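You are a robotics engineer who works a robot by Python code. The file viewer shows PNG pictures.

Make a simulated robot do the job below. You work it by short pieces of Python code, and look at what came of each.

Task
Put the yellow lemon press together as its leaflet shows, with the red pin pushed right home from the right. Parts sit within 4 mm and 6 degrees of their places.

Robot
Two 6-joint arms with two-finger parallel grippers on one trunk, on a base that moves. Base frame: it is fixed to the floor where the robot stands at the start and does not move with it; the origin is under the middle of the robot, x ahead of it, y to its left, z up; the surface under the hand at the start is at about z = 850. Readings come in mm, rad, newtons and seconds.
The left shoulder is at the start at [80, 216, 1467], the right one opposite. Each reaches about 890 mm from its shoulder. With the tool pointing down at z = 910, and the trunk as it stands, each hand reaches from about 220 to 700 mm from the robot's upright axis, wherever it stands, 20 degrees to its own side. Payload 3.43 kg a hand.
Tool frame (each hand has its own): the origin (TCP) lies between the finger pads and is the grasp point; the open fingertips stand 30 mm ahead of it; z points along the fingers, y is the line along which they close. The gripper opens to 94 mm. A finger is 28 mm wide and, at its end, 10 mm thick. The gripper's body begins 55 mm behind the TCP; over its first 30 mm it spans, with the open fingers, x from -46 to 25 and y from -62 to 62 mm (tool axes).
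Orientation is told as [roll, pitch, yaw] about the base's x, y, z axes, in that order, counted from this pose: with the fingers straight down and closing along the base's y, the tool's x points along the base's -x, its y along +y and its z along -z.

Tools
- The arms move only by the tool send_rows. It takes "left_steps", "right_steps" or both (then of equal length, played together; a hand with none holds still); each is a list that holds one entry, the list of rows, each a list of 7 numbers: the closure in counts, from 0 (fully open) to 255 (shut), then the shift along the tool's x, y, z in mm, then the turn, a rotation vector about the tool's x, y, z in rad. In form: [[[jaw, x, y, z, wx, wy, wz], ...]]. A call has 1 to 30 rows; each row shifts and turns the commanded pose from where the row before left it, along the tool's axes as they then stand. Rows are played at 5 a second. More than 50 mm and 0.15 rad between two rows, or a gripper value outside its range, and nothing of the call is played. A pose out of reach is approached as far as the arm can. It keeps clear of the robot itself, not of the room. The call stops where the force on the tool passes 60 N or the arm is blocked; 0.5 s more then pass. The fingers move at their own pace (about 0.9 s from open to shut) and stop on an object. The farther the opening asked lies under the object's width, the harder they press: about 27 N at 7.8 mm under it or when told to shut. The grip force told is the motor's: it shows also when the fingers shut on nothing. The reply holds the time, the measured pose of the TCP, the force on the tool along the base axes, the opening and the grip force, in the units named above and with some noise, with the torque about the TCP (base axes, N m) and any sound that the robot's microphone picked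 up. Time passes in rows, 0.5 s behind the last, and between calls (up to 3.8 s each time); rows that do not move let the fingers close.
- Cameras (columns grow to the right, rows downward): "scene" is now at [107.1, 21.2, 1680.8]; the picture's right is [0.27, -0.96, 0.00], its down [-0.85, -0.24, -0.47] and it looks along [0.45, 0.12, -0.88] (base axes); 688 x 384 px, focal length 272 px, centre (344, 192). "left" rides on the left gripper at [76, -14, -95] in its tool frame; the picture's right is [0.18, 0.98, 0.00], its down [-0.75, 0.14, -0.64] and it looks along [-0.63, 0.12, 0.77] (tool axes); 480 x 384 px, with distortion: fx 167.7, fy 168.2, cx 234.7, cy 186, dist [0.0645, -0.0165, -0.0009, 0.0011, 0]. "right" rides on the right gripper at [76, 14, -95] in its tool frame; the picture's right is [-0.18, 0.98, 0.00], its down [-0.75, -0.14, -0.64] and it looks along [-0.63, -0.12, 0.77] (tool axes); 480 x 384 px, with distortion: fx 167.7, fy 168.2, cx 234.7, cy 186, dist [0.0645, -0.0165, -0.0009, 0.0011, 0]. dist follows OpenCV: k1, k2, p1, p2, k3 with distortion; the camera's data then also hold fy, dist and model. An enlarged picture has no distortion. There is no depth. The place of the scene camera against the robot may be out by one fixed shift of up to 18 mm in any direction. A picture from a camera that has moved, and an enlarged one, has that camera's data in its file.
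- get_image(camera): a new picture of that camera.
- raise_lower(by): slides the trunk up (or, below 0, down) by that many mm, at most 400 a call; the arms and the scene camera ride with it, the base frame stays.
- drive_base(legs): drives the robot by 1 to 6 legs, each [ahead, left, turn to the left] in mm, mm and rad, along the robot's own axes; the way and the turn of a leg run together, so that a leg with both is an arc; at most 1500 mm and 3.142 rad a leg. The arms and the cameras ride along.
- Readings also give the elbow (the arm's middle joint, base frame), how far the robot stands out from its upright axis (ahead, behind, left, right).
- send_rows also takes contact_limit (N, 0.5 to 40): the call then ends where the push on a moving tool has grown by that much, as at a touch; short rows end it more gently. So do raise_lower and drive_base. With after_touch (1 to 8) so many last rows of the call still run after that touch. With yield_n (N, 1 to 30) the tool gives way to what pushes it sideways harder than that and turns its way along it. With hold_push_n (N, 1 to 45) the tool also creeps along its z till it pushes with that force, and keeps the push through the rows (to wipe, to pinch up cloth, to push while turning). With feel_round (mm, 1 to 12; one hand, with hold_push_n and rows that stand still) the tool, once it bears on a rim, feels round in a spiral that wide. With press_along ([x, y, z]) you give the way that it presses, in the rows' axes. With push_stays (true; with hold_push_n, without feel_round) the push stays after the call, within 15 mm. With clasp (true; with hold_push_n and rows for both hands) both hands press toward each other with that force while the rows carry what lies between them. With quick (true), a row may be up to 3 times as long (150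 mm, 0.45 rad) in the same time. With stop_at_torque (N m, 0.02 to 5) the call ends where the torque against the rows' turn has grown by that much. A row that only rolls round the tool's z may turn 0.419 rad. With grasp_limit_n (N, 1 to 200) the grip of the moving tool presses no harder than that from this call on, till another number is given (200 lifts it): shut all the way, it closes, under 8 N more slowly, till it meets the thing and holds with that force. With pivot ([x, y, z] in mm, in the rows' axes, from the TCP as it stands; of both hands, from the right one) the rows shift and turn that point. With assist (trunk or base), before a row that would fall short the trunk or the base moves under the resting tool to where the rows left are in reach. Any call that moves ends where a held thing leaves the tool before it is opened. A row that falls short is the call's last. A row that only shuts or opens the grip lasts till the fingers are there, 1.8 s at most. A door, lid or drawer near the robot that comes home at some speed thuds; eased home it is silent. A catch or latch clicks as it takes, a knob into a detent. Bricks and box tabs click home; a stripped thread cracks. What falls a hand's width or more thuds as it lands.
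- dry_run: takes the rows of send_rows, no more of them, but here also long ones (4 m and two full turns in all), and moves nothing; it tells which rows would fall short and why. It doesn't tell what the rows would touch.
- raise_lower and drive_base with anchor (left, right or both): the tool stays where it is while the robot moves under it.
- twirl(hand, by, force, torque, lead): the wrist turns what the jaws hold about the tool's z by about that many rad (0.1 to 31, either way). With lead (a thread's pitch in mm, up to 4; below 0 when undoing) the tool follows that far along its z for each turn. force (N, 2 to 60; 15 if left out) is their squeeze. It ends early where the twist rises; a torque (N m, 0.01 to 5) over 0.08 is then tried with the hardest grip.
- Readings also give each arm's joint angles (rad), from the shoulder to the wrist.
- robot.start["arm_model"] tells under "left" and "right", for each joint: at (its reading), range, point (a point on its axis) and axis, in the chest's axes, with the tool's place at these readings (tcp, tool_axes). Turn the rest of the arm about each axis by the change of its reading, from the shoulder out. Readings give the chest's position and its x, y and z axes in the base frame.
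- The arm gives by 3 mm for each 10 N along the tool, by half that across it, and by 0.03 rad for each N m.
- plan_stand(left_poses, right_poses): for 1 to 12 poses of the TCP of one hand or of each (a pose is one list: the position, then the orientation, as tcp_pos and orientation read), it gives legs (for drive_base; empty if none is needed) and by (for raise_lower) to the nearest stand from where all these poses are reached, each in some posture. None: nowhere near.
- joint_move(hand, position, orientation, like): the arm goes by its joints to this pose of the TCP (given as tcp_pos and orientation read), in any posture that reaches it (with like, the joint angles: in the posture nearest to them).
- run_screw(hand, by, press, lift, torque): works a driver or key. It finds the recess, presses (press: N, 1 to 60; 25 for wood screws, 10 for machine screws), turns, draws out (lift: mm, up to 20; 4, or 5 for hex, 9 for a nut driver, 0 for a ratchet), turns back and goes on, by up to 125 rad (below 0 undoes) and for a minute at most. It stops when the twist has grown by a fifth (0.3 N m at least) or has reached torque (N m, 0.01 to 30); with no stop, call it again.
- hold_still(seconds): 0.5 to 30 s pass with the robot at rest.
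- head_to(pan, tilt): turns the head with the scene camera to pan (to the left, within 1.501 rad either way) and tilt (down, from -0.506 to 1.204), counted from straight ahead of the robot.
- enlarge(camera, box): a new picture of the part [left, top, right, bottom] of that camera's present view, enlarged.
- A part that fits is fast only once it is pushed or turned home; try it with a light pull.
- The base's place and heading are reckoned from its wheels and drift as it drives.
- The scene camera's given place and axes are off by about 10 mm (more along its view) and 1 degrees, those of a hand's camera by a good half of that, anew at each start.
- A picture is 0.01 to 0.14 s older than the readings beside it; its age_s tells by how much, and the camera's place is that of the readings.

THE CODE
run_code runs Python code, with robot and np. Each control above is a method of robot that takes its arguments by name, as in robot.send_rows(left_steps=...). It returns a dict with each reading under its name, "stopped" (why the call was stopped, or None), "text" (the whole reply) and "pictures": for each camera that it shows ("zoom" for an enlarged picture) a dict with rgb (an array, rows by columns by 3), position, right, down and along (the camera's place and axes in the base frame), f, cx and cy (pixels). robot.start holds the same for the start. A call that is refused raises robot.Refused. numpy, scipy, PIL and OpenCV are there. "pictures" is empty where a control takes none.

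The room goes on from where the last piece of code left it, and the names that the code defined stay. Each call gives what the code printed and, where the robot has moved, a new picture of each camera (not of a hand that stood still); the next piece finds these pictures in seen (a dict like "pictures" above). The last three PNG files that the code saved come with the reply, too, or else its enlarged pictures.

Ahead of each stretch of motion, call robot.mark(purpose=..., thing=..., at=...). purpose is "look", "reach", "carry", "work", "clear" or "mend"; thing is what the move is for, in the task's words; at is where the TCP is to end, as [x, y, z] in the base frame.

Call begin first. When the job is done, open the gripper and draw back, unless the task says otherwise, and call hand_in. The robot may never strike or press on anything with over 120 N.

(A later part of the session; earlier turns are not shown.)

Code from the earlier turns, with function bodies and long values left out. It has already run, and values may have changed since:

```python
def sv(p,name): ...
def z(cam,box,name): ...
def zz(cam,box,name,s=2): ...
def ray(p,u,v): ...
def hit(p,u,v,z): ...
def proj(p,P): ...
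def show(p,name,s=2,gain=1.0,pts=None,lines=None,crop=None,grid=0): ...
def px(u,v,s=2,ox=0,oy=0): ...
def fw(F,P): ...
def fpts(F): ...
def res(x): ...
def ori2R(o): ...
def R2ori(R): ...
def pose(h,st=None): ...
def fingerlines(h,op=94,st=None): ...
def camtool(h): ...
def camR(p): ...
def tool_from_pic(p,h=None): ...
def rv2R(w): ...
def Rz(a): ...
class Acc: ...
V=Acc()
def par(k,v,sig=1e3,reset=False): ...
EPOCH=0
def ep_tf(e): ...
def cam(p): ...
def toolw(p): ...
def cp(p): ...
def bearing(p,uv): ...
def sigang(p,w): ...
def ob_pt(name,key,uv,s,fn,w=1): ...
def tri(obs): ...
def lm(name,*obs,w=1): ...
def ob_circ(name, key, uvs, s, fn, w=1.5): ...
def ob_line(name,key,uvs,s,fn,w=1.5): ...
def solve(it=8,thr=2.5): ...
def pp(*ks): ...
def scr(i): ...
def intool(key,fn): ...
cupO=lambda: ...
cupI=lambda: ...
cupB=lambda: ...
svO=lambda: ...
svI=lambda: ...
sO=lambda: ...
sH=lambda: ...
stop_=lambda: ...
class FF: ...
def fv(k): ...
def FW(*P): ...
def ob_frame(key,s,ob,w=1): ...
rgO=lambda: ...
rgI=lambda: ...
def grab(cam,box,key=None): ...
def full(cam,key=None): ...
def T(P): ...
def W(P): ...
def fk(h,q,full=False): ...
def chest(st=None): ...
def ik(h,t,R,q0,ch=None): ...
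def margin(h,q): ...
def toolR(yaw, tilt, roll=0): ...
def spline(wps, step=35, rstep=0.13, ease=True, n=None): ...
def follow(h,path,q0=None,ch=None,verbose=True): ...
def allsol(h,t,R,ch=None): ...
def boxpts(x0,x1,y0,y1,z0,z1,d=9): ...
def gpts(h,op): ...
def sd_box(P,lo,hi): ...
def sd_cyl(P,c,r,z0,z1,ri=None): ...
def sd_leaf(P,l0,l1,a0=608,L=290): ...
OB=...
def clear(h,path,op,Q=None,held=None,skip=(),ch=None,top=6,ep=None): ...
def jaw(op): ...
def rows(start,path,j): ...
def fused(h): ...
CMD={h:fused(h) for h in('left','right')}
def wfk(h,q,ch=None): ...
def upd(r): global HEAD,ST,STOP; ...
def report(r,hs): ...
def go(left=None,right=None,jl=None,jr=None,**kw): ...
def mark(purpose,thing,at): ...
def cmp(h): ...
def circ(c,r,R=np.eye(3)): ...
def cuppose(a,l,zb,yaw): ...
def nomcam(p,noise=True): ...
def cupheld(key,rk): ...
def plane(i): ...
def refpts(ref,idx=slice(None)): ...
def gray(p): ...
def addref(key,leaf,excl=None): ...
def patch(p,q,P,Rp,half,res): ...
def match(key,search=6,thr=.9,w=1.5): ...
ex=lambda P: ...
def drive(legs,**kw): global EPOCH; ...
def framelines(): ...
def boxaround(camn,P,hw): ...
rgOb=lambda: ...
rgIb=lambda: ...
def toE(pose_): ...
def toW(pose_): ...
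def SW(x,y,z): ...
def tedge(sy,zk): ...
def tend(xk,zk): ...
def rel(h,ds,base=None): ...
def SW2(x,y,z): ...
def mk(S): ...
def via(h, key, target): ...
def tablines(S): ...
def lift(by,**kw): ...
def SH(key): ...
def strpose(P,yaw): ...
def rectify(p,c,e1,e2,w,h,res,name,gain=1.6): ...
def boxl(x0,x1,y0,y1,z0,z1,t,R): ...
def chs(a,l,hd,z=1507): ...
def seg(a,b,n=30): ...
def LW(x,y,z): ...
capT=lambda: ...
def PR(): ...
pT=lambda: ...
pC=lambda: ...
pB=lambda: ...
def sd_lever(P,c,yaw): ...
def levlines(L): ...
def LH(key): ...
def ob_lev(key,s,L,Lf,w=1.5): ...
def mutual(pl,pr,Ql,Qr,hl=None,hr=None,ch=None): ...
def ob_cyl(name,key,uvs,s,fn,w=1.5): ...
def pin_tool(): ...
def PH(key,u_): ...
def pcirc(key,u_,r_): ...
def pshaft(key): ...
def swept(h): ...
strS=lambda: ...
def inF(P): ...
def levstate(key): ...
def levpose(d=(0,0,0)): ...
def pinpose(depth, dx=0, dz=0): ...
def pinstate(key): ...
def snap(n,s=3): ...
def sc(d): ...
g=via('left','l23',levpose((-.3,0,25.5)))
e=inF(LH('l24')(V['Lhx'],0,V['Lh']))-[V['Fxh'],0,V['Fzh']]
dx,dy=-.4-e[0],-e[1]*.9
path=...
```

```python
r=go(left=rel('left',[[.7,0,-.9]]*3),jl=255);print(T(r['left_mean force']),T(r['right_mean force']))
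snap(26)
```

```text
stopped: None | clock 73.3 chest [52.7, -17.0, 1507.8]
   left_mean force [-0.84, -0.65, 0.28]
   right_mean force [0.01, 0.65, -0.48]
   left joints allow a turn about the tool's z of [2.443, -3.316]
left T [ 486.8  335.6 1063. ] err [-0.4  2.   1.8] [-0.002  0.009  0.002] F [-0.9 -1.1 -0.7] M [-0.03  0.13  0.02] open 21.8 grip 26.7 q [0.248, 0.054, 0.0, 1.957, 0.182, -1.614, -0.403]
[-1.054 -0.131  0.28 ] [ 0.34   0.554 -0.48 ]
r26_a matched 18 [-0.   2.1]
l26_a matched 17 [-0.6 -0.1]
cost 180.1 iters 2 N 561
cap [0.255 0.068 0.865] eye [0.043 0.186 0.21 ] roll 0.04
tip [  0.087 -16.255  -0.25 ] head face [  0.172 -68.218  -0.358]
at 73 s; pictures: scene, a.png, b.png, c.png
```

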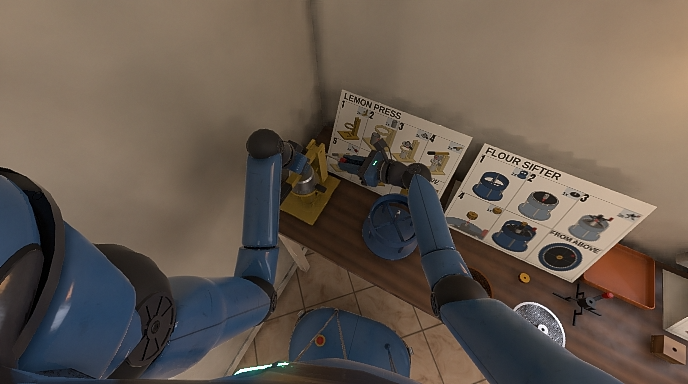

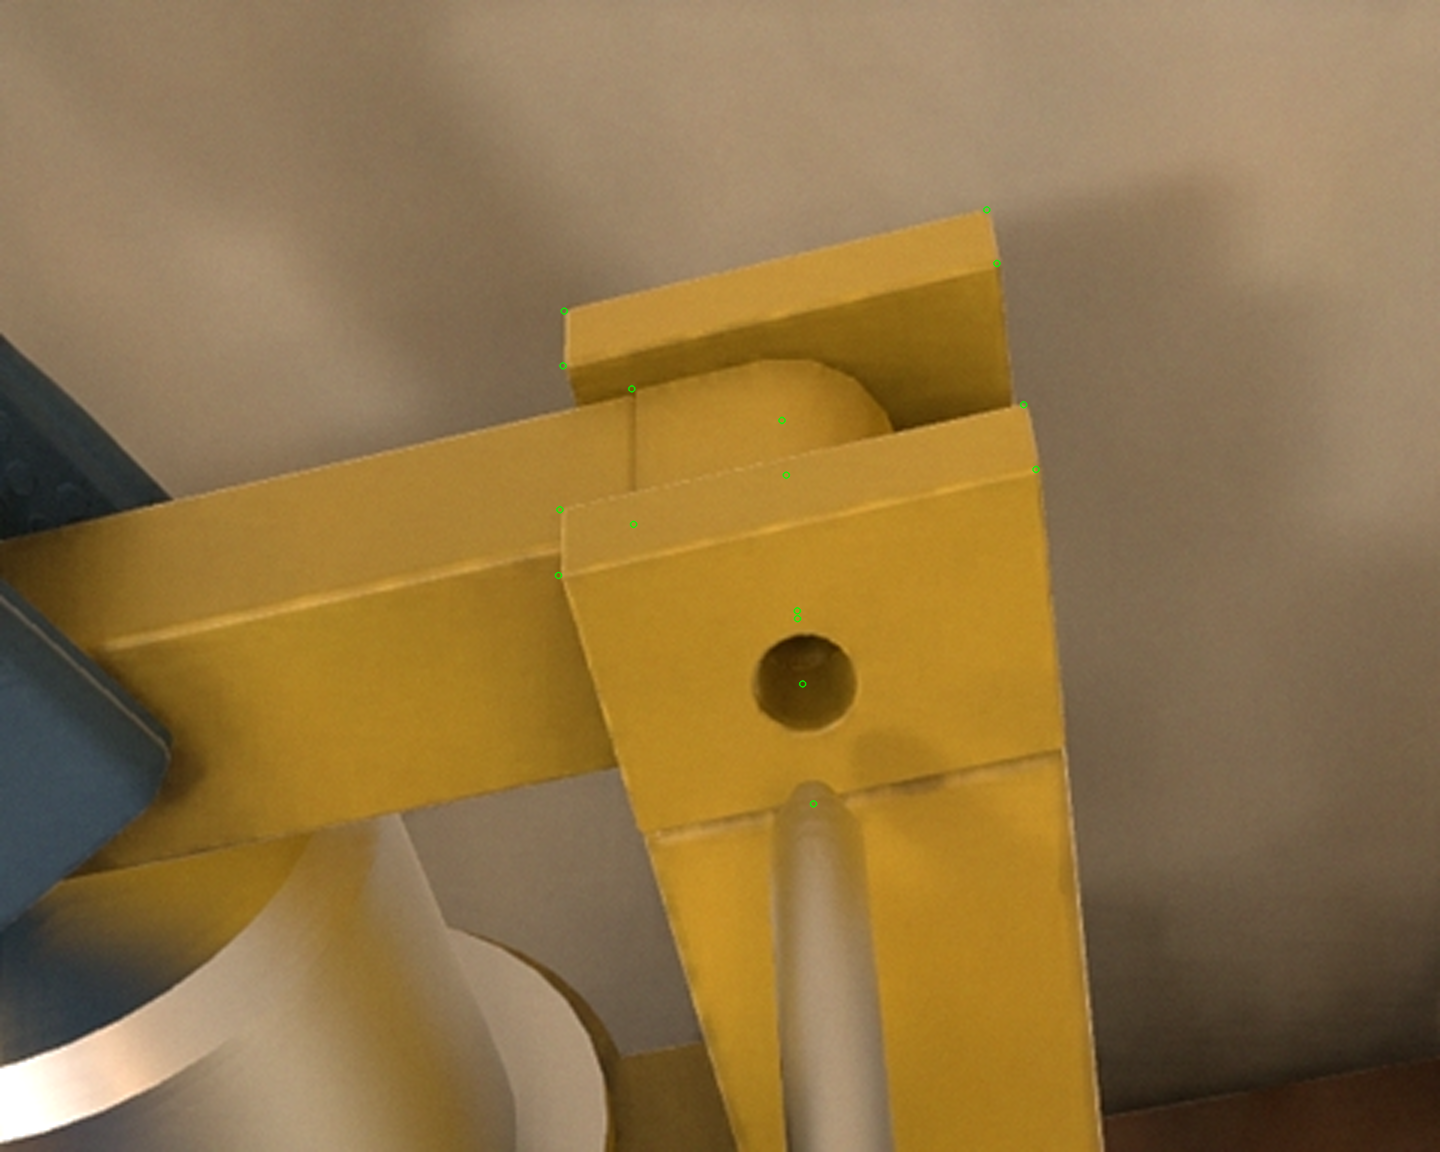

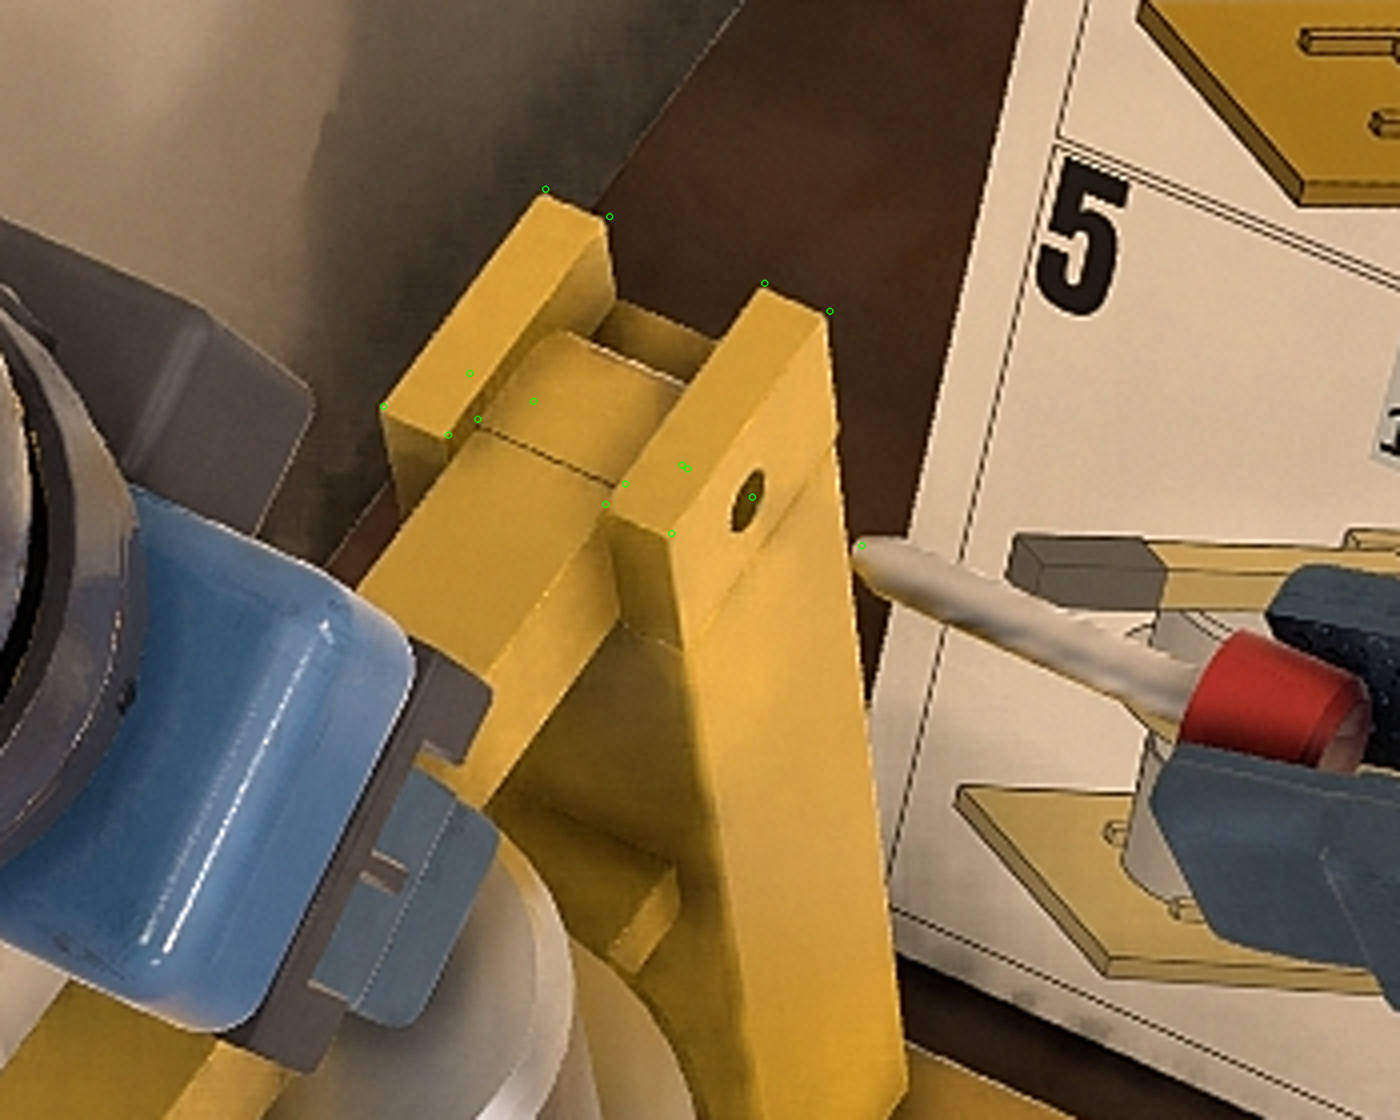

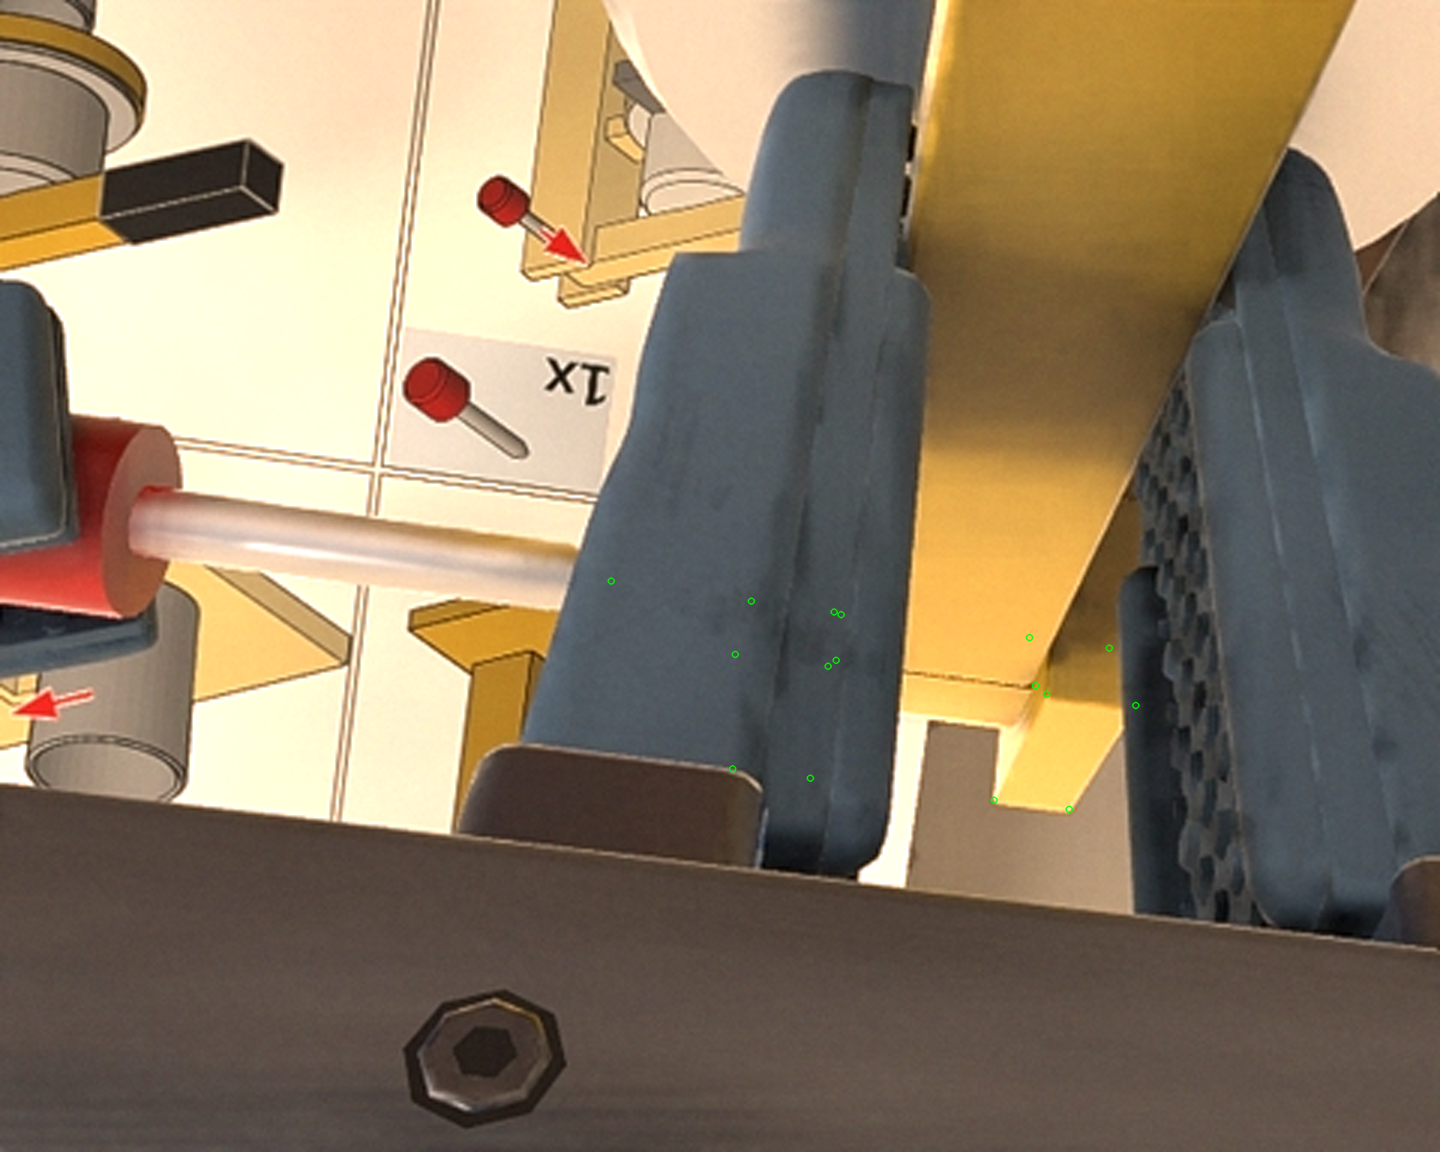

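```python
fyv=T(Rz(V['Fyaw'])[:,1]);Re,te=ep_tf(EPOCH);ax=Re.T@Rz(V['Fyaw'])[:,1]
def along(ds): 
    t,R=CMD['right'];return [(t+ax*d,R) for d in ds]
path=along([5,10,14,17,20,23,26,29,32,36,41,46,49,52,55,59,63,66,68])
mark('work','red pin through fork and lever',path[-1][0])
r=go(right=path,jr=255,contact_limit=5);print('left F',T(r['left_contact_force']))
snap(27)
```

```text
stopped: None | clock 77.5 chest [52.8, -16.8, 1507.8]
   right joints allow a turn about the tool's z of [1.396, -4.538]
right T [ 570.5  280.1 1045.3] err [ 0.1  2.3 -0.4] [-0.004  0.001  0.004] F [ 0.7 -0.8 -0.1] M [-0.03  0.03 -0.01] open 20.7 grip 27.1 q [-0.482, 0.559, 0.0, 0.801, 1.285, -0.864, 1.59]
left F [ 0.309 -0.067  0.5  ]
r27_a matched 7 [ 0.4 -0.2]
l27_a matched 15 [-0.6 -0.2]
cost 183.4 iters 2 N 579
cap [0.287 0.151 0.988] eye [0.077 0.287 0.375] roll 0.06
tip [ 0.306 52.191 -0.534] head face [ 0.439  0.231 -0.596]
at 78 s; pictures: scene, right, a.png, b.png, c.png
```

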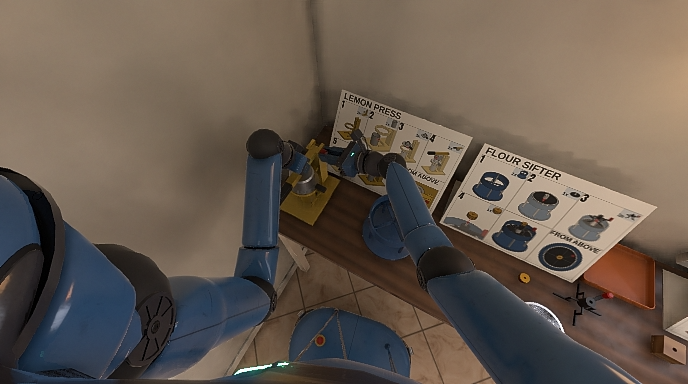

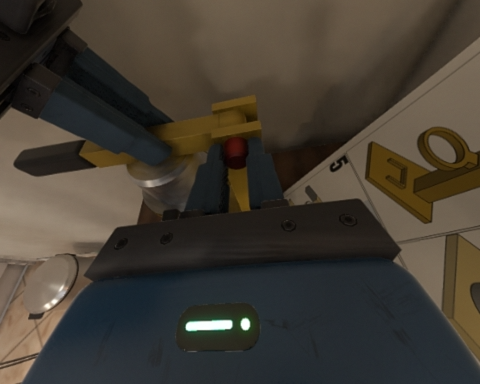

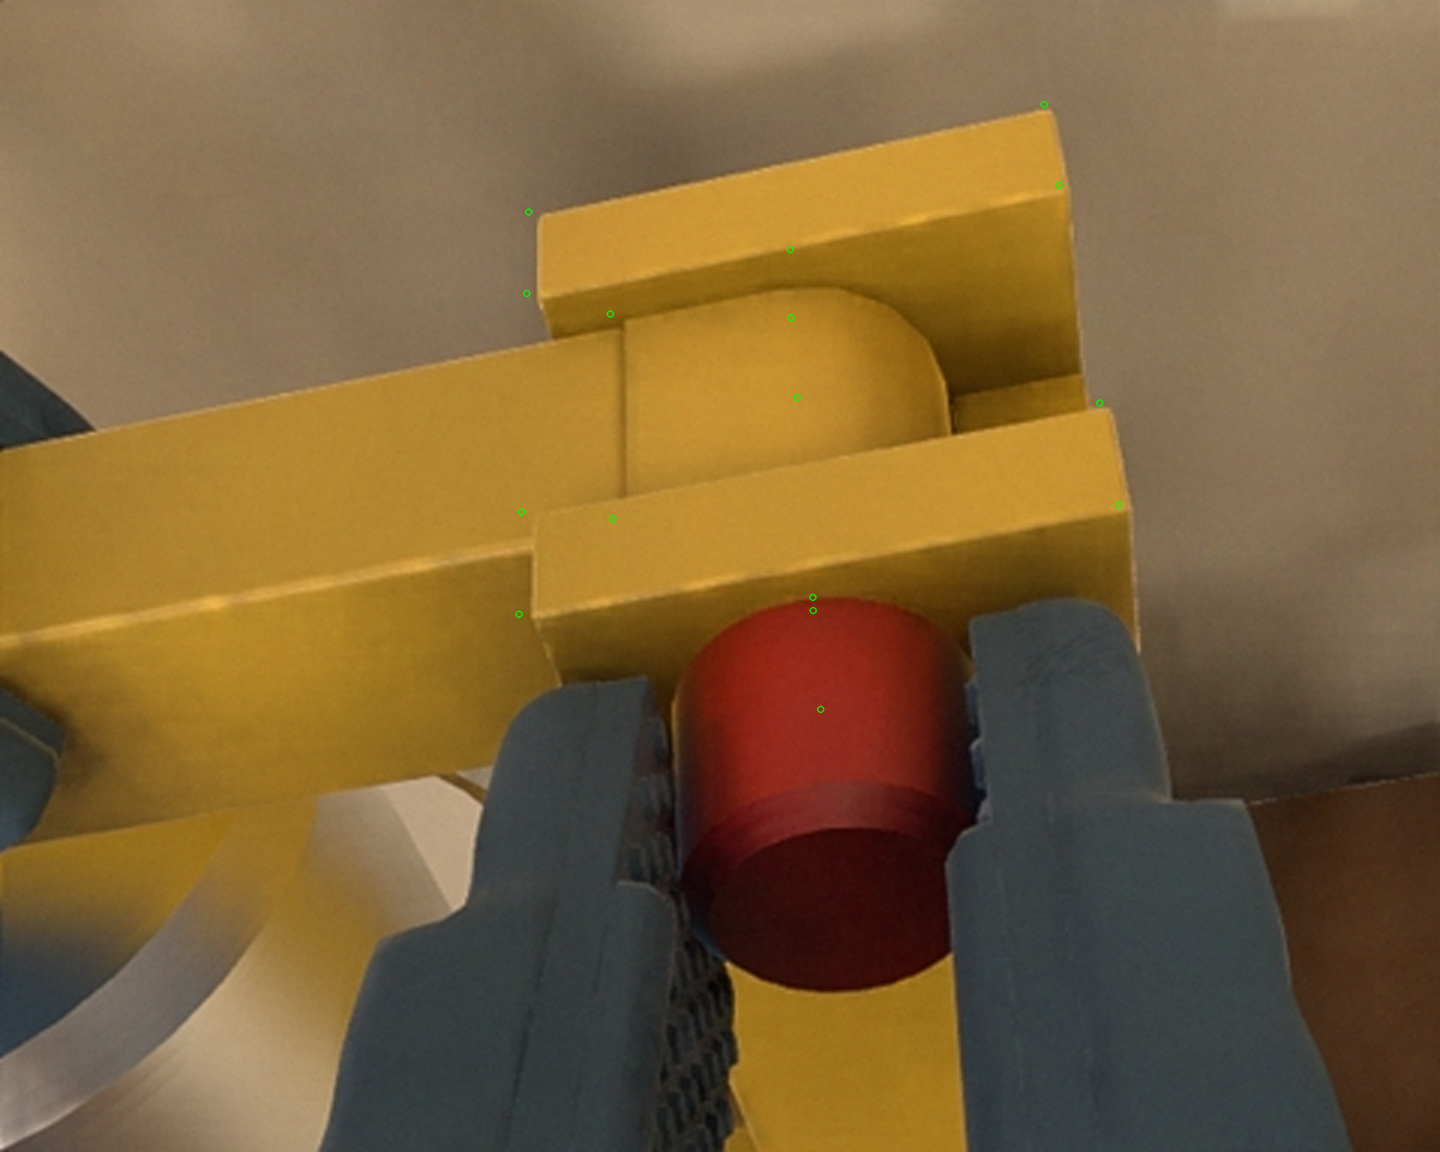

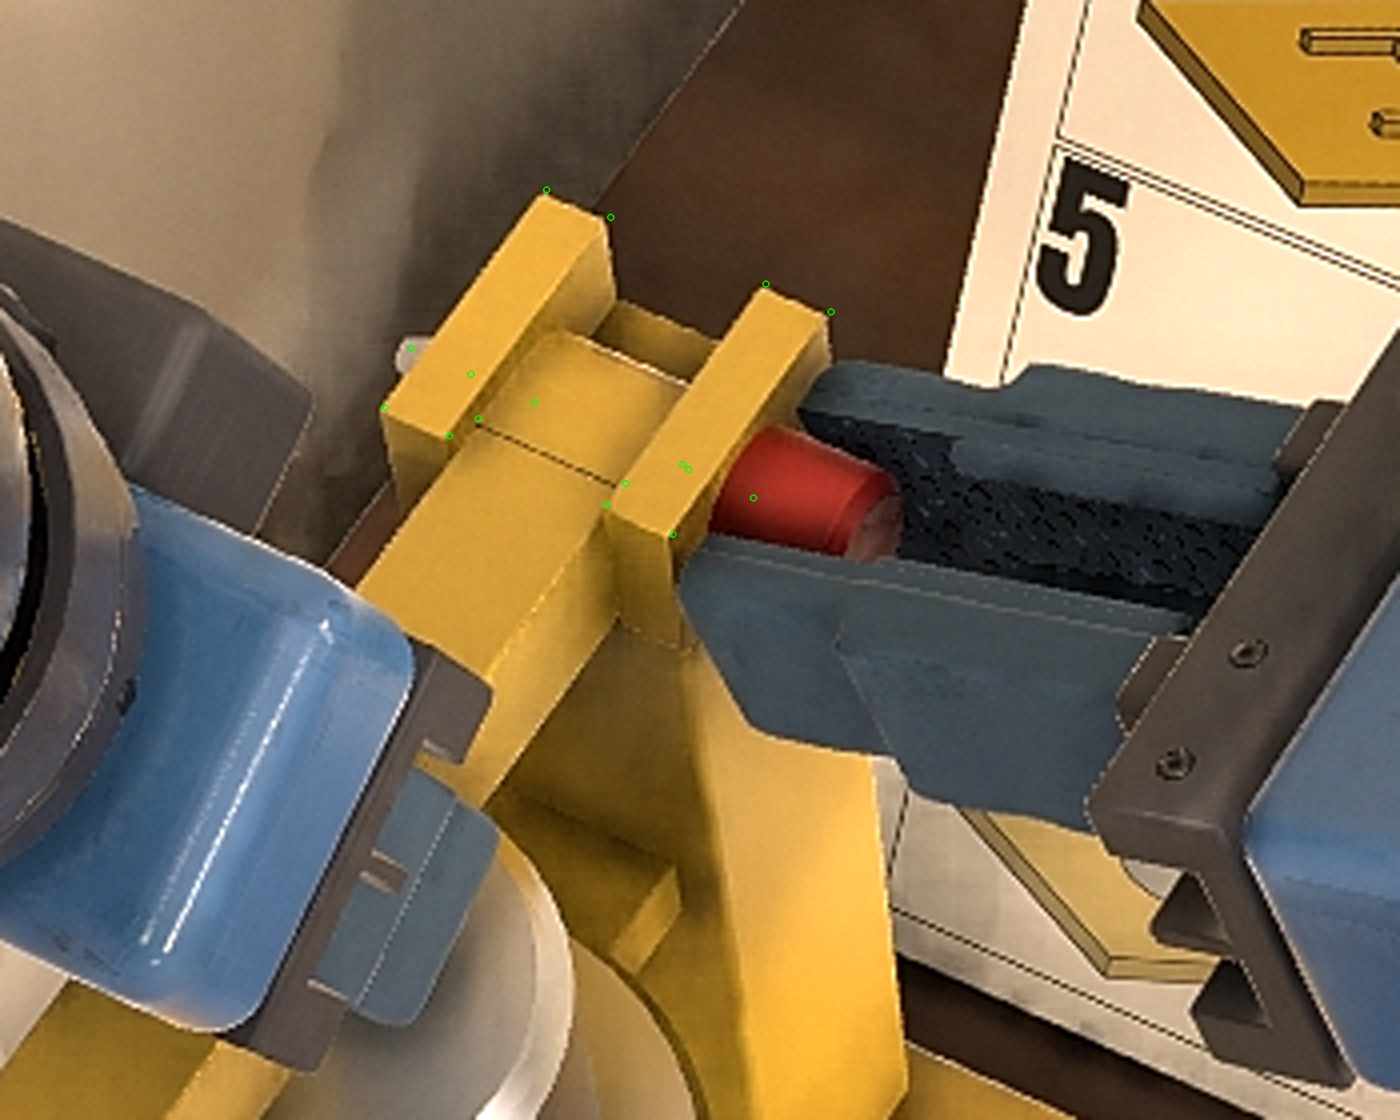

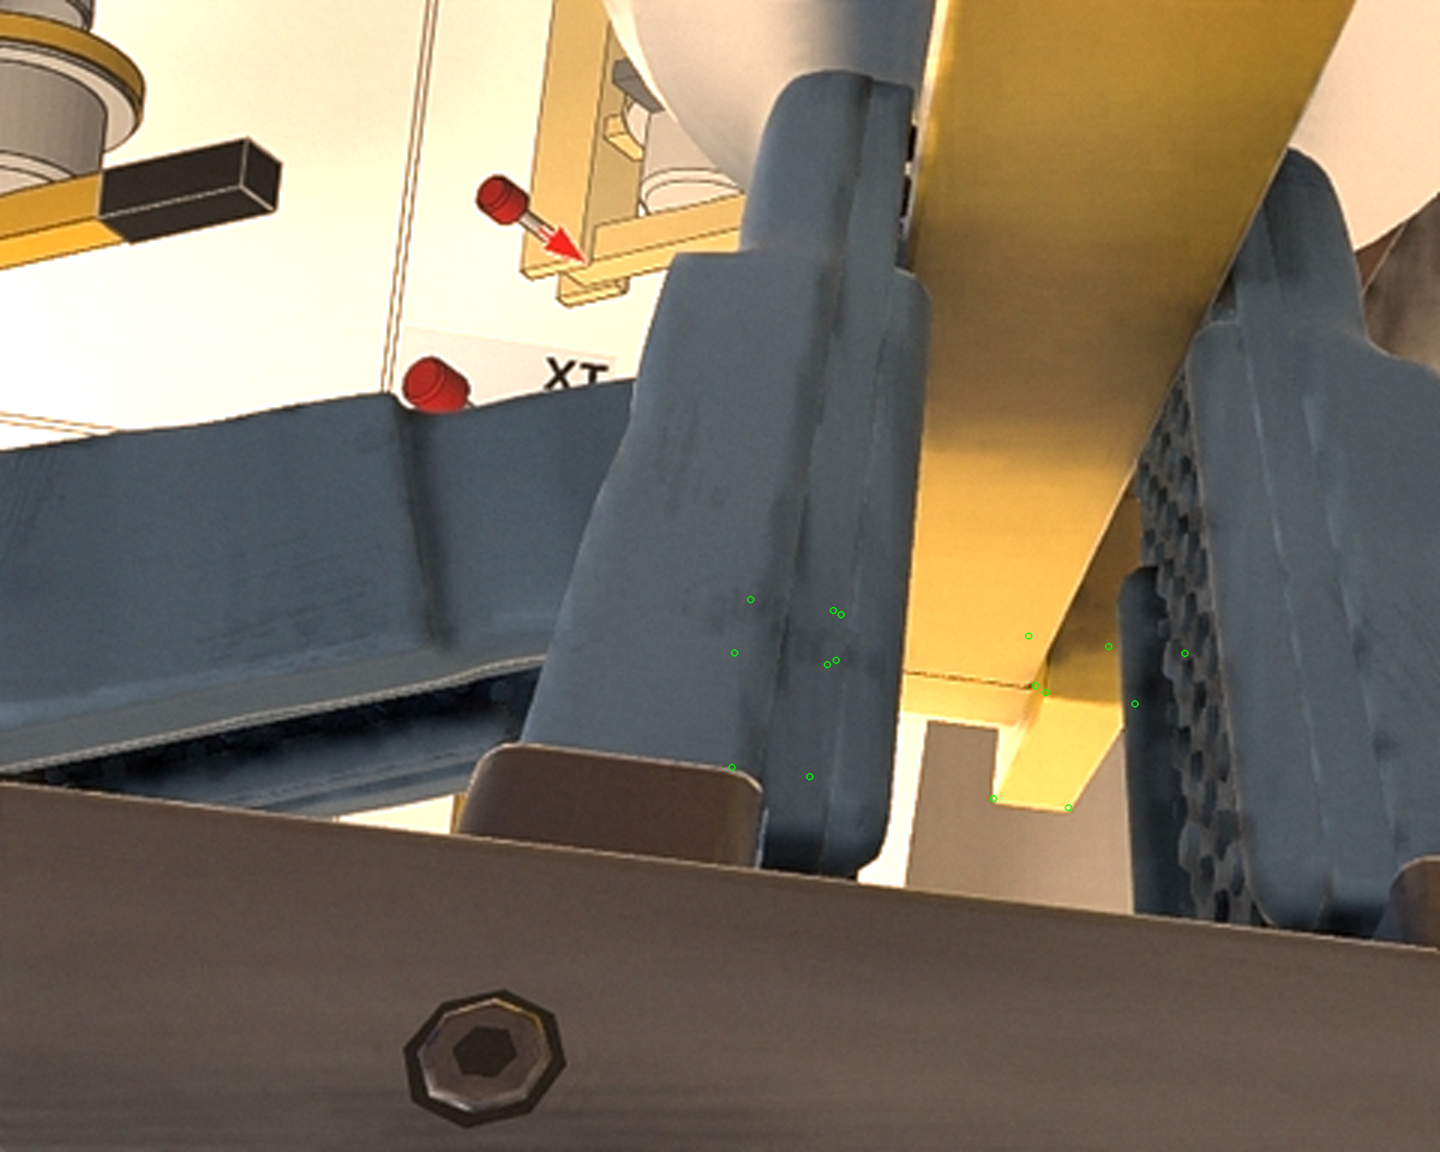

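```python
pin0=CMD['right'];m0=fused('right')[0]
path=along([.7,1.4,2.1,2.8,3.4,3.4,3.4])
mark('work','red pin pressed home',path[0][0])
r=go(right=path,jr=255,contact_limit=10);print(r['text']);print('moved',(fused('right')[0]-m0)@ax,'left F',T(r['left_contact_force']))
snap(28)
```

```text
stopped: None | clock 79.1 chest [53.9, -18.5, 1506.7]
   left_mean force [-0.48, 2.25, -0.19]
   right_mean force [3.46, -5.92, 1.88]
   right joints allow a turn about the tool's z of [1.396, -4.538]
right T [ 570.6  280.6 1045.2] err [ 0.2 -0.6 -0.4] [-0.004  0.001  0.002] F [-1.  -6.6  1.4] M [-0.04 -0.    0.01] open 20.7 grip 26.9 q [-0.483, 0.565, 0.0, 0.787, 1.288, -0.86, 1.583]
clock: 79.1
left_tcp_pos: [248.1, 536.8, 1063.5]
left_orientation: [0.005, -0.436, 0.522]
left_contact_force: [-0.6, 1.7, -0.1]
left_mean force: [-0.48, 2.25, -0.19]
left_ft_torque: [-0.02, 0.01, 0.07]
left_opening: 21.8
left_finger_force: 27.5
left_joint angles: [0.25, 0.054, 0.0, 1.957, 0.18, -1.611, -0.403]
left_elbow: [3.6, 243.8, 1145.5]
right_tcp_pos: [347.6, 532.1, 1044.8]
right_orientation: [0.003, 1.216, -1.044]
right_contact_force: [2.5, -6.2, 1.4]
right_mean force: [3.46, -5.92, 1.88]
right_ft_torque: [-0.03, -0.02, 0.01]
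right_opening: 20.7
right_finger_force: 26.9
right_joint angles: [-0.483, 0.565, 0.0, 0.787, 1.288, -0.86, 1.583]
right_elbow: [336.4, 85.2, 1220.3]
right joints allow a turn about the tool's z of: [1.396, -4.538]
trunk travel left (down, up): [-839.0, 1.0]
robot x, y, heading: [55.1, -16.2, 0.72]
stands out: [623.0, 397.0, 377.0, 350.0]
chest position: [53.9, -18.5, 1506.7]
chest axes: [[0.7505, 0.6609, 0.0001], [-0.6609, 0.7505, 0.0008], [0.0004, -0.0006, 1.0]]
head pan, tilt: [0.269, 1.084]
moved 0.5159445878665342 left F [ 0.351  1.768 -0.1  ]
r28_a matched 7 [1. 1.]
l28_a matched 14 [-0.8  2.2]
cost 182.2 iters 4 N 597
cap [-0.232 -0.792  0.942] eye [-0.436 -0.375  0.577] roll 0.22
tip [-0.031 52.057 -0.387] head face [ 0.028  0.103 -0.504]
at 79 s; pictures: scene, a.png, b.png, c.png
```

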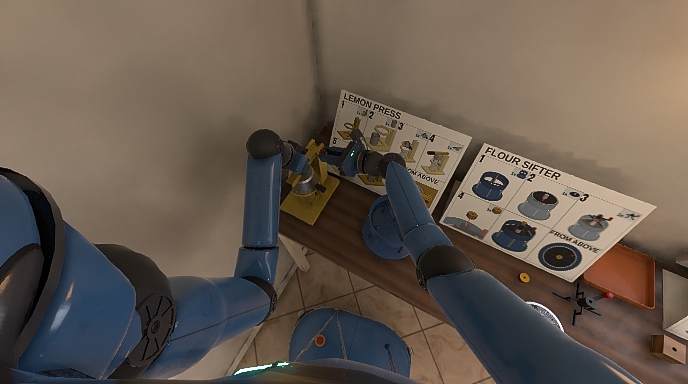

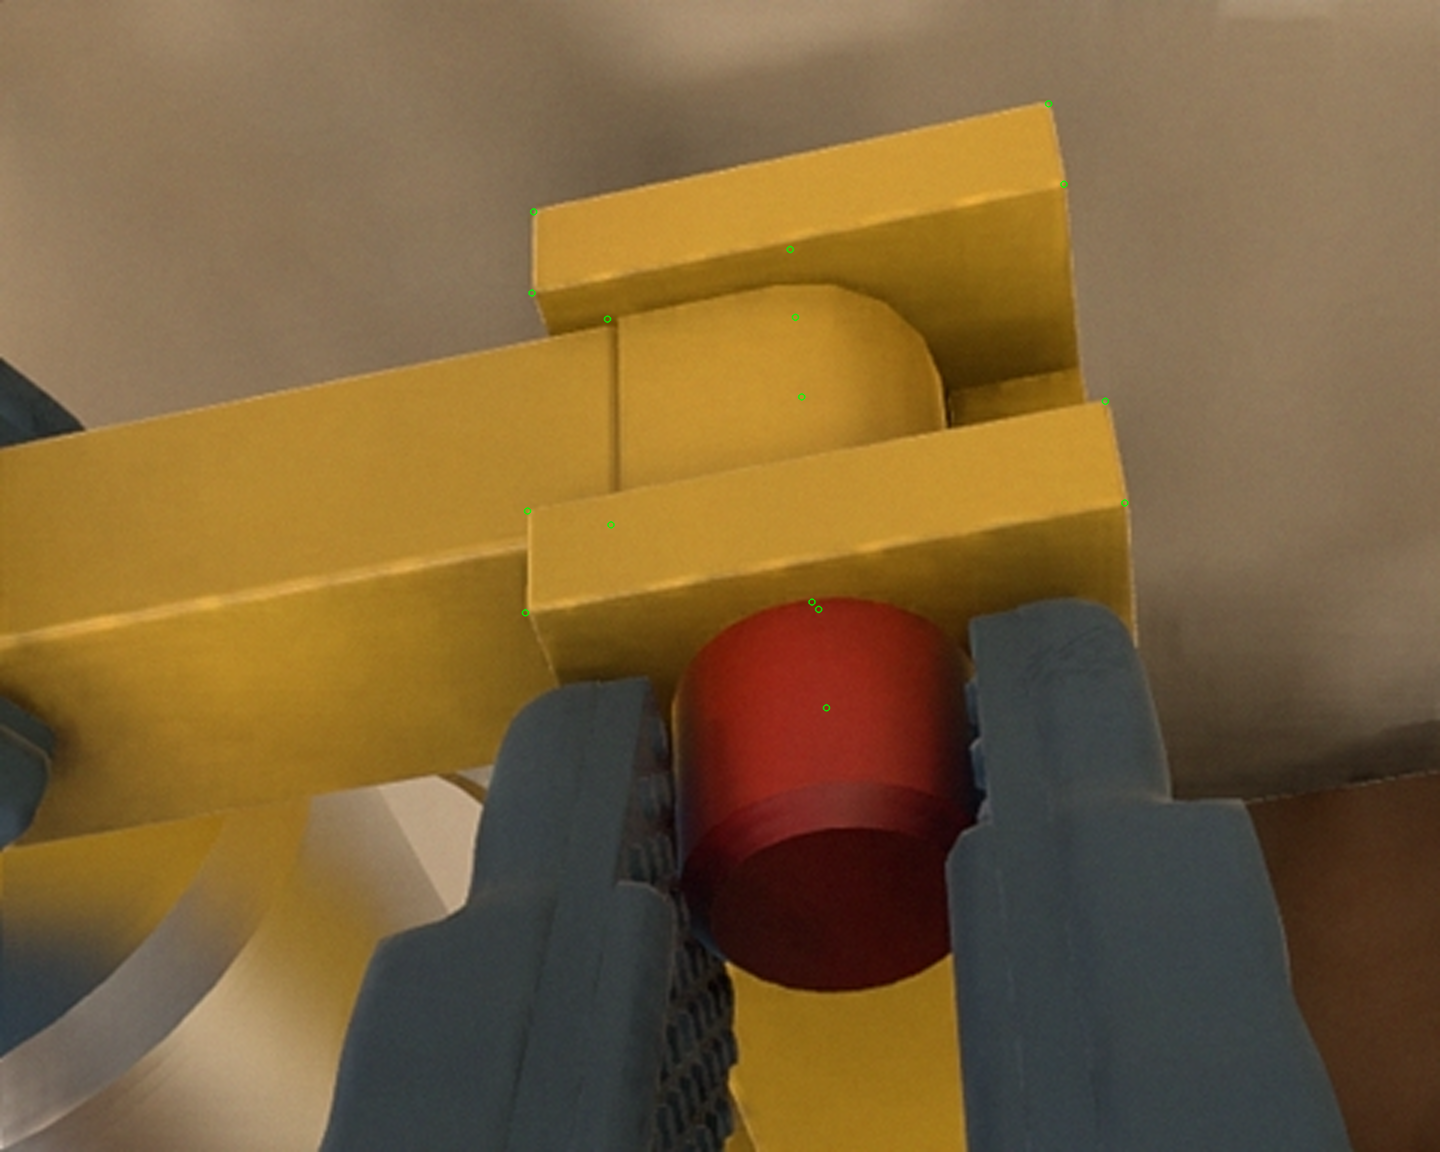

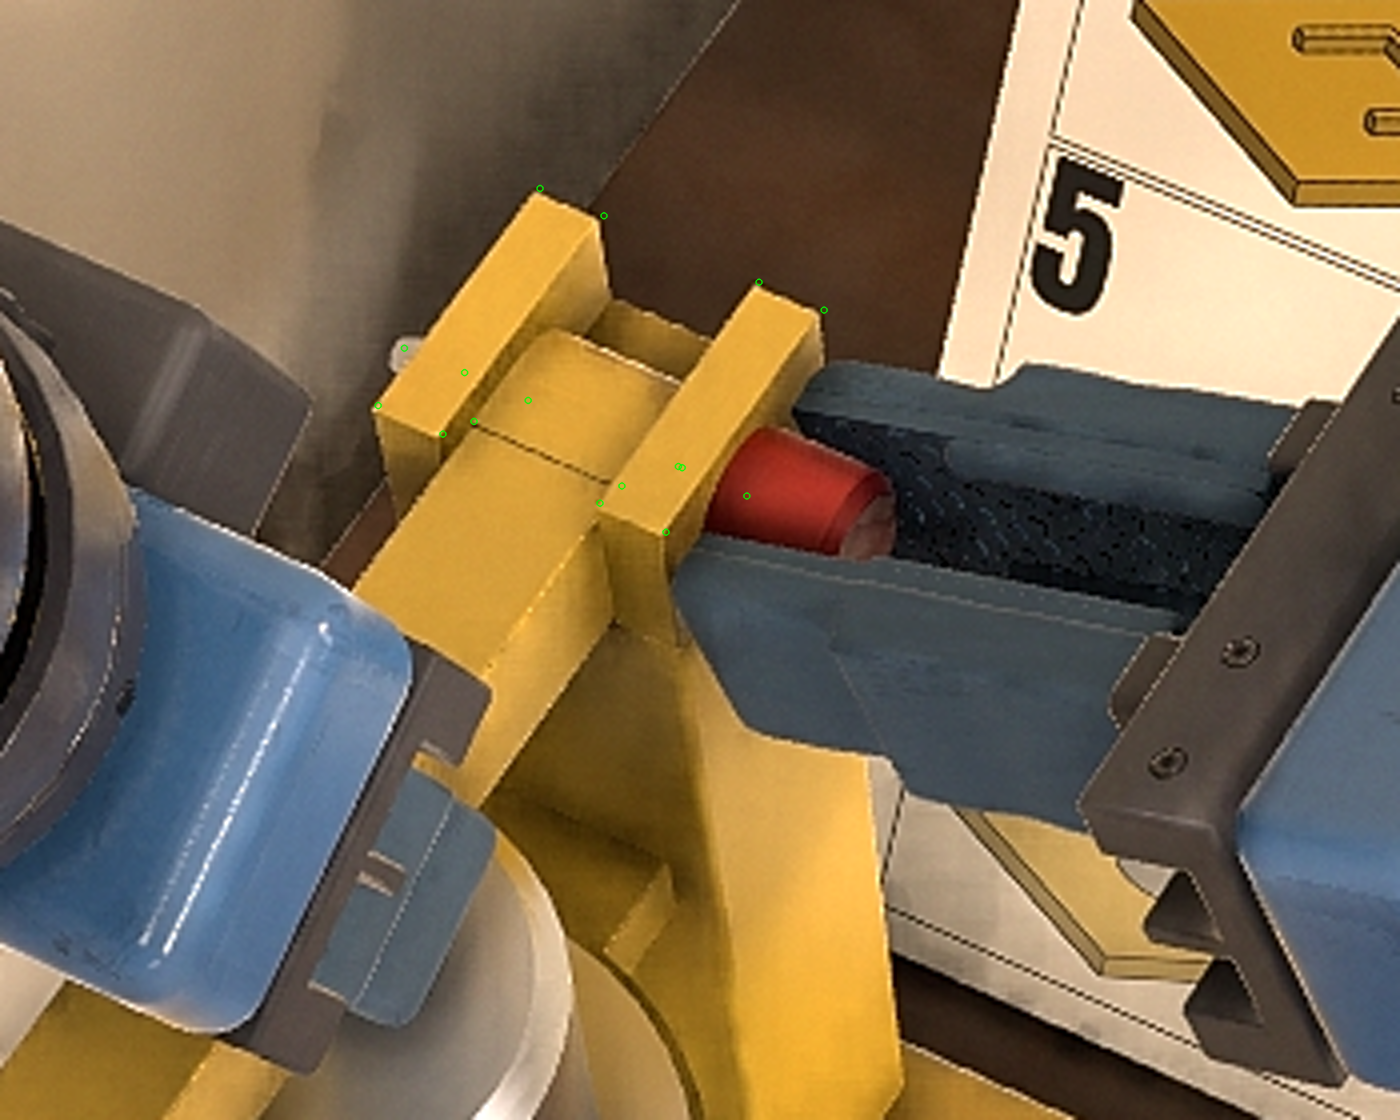

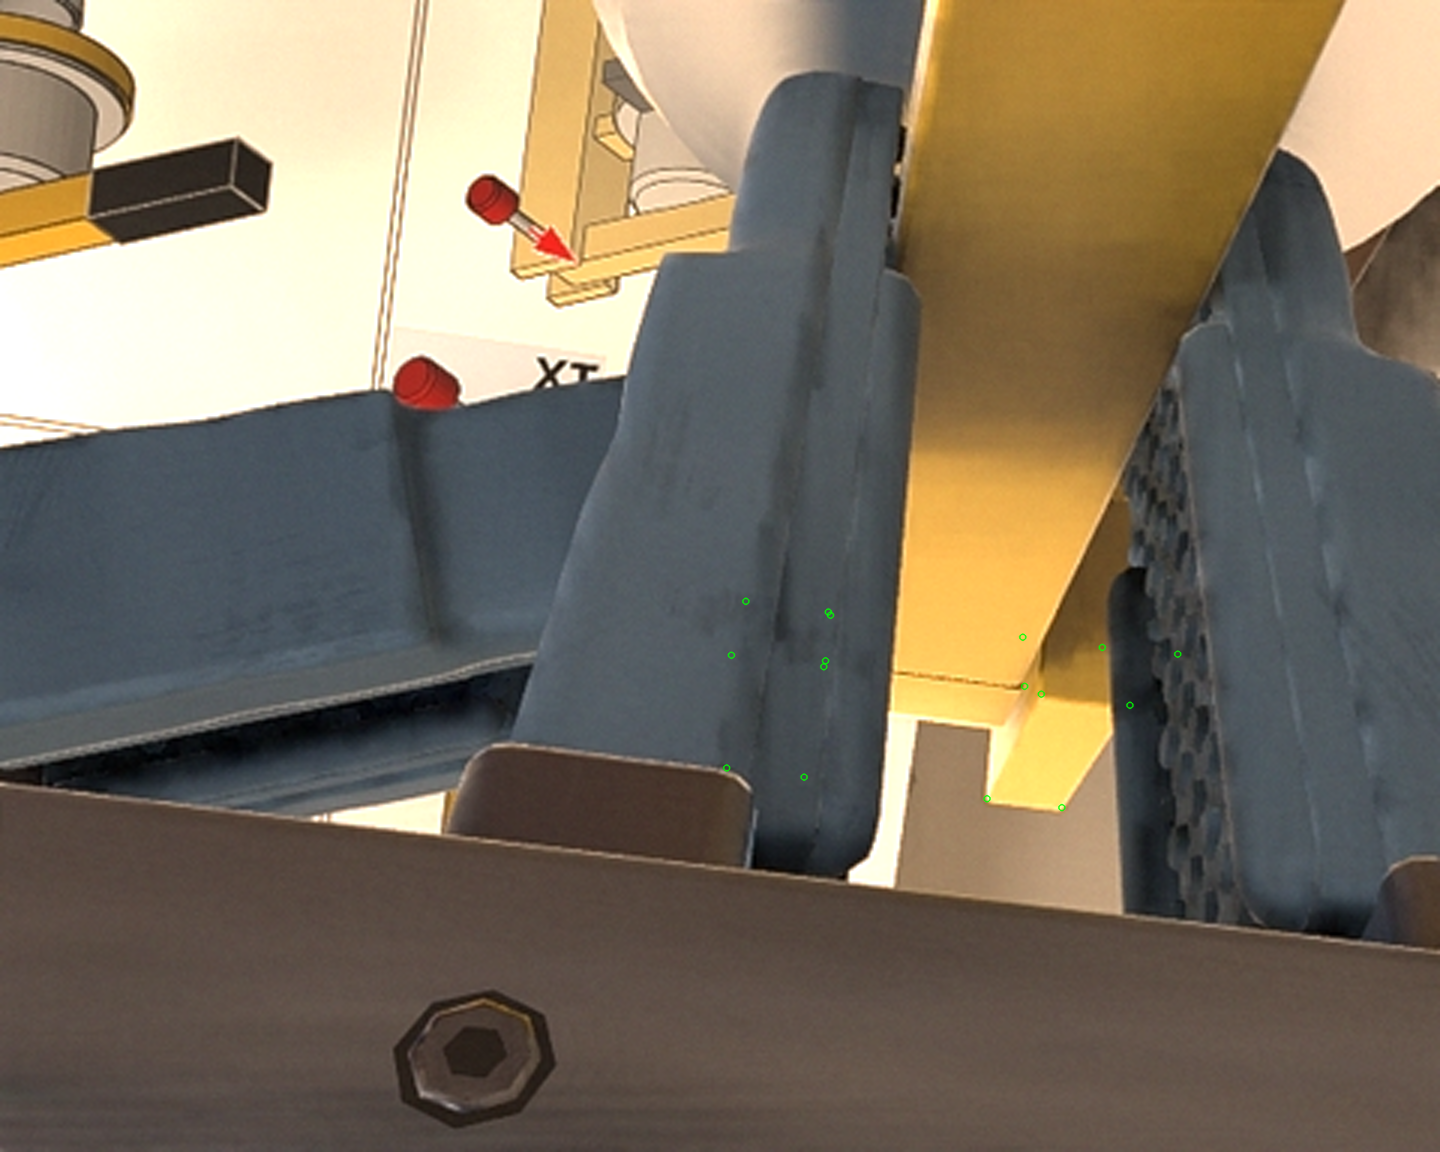

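```python
e=along([-2.2])[0]
pr=[e,e]+spline([e,(e[0]-ax*32+[0,0,5],e[1]),(e[0]-ax*105+W([-25,0,50]),e[1])],n=8)
l0=CMD['left']
pl=[l0,l0]+spline([l0,(l0[0]+W([-10,0,32]),l0[1]),(l0[0]+W([-75,-12,70]),l0[1])],n=8)
OB['lever']=lambda P:sd_lever(P,T(FW(0,0,V['Fzh']-V['Lh'])),0)
Ql=follow('left',pl);Qr=follow('right',pr);clear('left',pl,48,Ql);clear('right',pr,48,Qr);mutual(pl,pr,Ql,Qr)
js=[255]+[jaw(48)]*9
t=robot.dry_run(left_steps=[rows(CMD['left'],pl,js)],right_steps=[rows(CMD['right'],pr,js)])['text'];print(t)
if 'every row' in t:
    mark('clear','red pin and lever',pr[-1][0])
    r=go(left=pl,jl=js,right=pr,jr=js)
    full('left','l29');full('right','r29');grab('right',[265,0,480,260],'r29_a');grab('left',[20,70,215,225],'l29_a');match('r29_a');match('l29_a');solve(thr=3)
    LF=lambda x,y,z_:FW(x,y,z_+V['Fzh']-V['Lh']);Rh=Rz(V['Fyaw'])@rv2R([np.pi/2,0,0])
    ideal=levlines(LF)+[circ(*strS()),np.array([FW(x,y,V['Fzr']+11) for x,y in((9,-46),(9,-82),(-9,-82),(-9,-46))]),circ(FW('xh','-w','zh'),11,Rh),circ(FW('xh',-V['Fw']-18.3,'zh'),9,Rh),circ(FW(0,0,'hp'),27),circ(FW(0,0,V['Fhp']+68),28)]
    p=grab('right',[130,50,300,200],'r29_f'); show(cp(p),'a.png',s=3,gain=2,lines=ideal)
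    p=grab('scene',[255,130,385,228],'s29_f'); show(cp(p),'b.png',s=3,gain=1.8,lines=ideal,crop=[110,0,560,384])
    p=grab('left',[150,30,350,220],'l29_f'); show(cp(p),'c.png',s=3,gain=1.6,lines=ideal)
```

```text
n 10 err 0.0 margins [1.55 1.1  0.25 2.64 0.14 2.59] maxdq [0.01 0.03 0.   0.06 0.01 0.05 0.01] end [ 0.32 -0.06  0.    2.32  0.22 -1.86 -0.41] min|j5| 1.6
n 10 err 0.0 margins [1.38 1.4  0.76 1.57 0.89 1.11] maxdq [0.03 0.05 0.   0.1  0.03 0.04 0.05] end [-0.33  0.25  0.    1.44  1.11 -1.12  1.89] min|j5| 0.86
[(('fing', 'lever'), 1.9, 0), (('fing', 'strainer'), 15.6, 0), (('fing', 'col'), 39.7, 0), (('cam', 'lever'), 47.4, 0), (('body', 'lever'), 50.4, 0), (('fing', 'ring'), 54.1, 0)]
[(('fing', 'col'), 3.6, 0), (('fing', 'lever'), 11.9, 0), (('fing', 'strainer'), 43.7, 0), (('fing', 'ring'), 49.0, 0), (('body', 'strainer'), 56.7, 0), (('body', 'post'), 56.8, 6)]
mutual [23, 23, 27, 37, 56, 73, 87, 99, 107, 111]
every row is in reach
stopped: None | clock 82.3 chest [53.9, -18.1, 1506.2]
   left joints allow a turn about the tool's z of [2.443, -3.316]
   right joints allow a turn about the tool's z of [1.047, -4.887]
left T [ 411.9  323.8 1132. ] err [-0.4  2.2  0.8] [ 0.004 -0.003  0.004] F [-0.7 -1.  -0.5] M [ 0.01  0.03 -0.02] open 47.5 grip 0.1 q [0.321, -0.058, 0.0, 2.32, 0.216, -1.861, -0.415]
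right T [ 544.9  176.5 1095.5] err [ 0.6  2.5 -0.1] [-0.005  0.002  0.003] F [ 0.   0.4 -0.1] M [0.01 0.03 0.  ] open 47.5 grip 0.1 q [-0.333, 0.253, 0.0, 1.436, 1.11, -1.124, 1.892]
r29_a matched 21 [1.8 0.8]
l29_a matched 29 [-1.4  1. ]
cost 186.7 iters 2 N 615
at 82 s; pictures: scene, right, left, a.png, b.png, c.png
```

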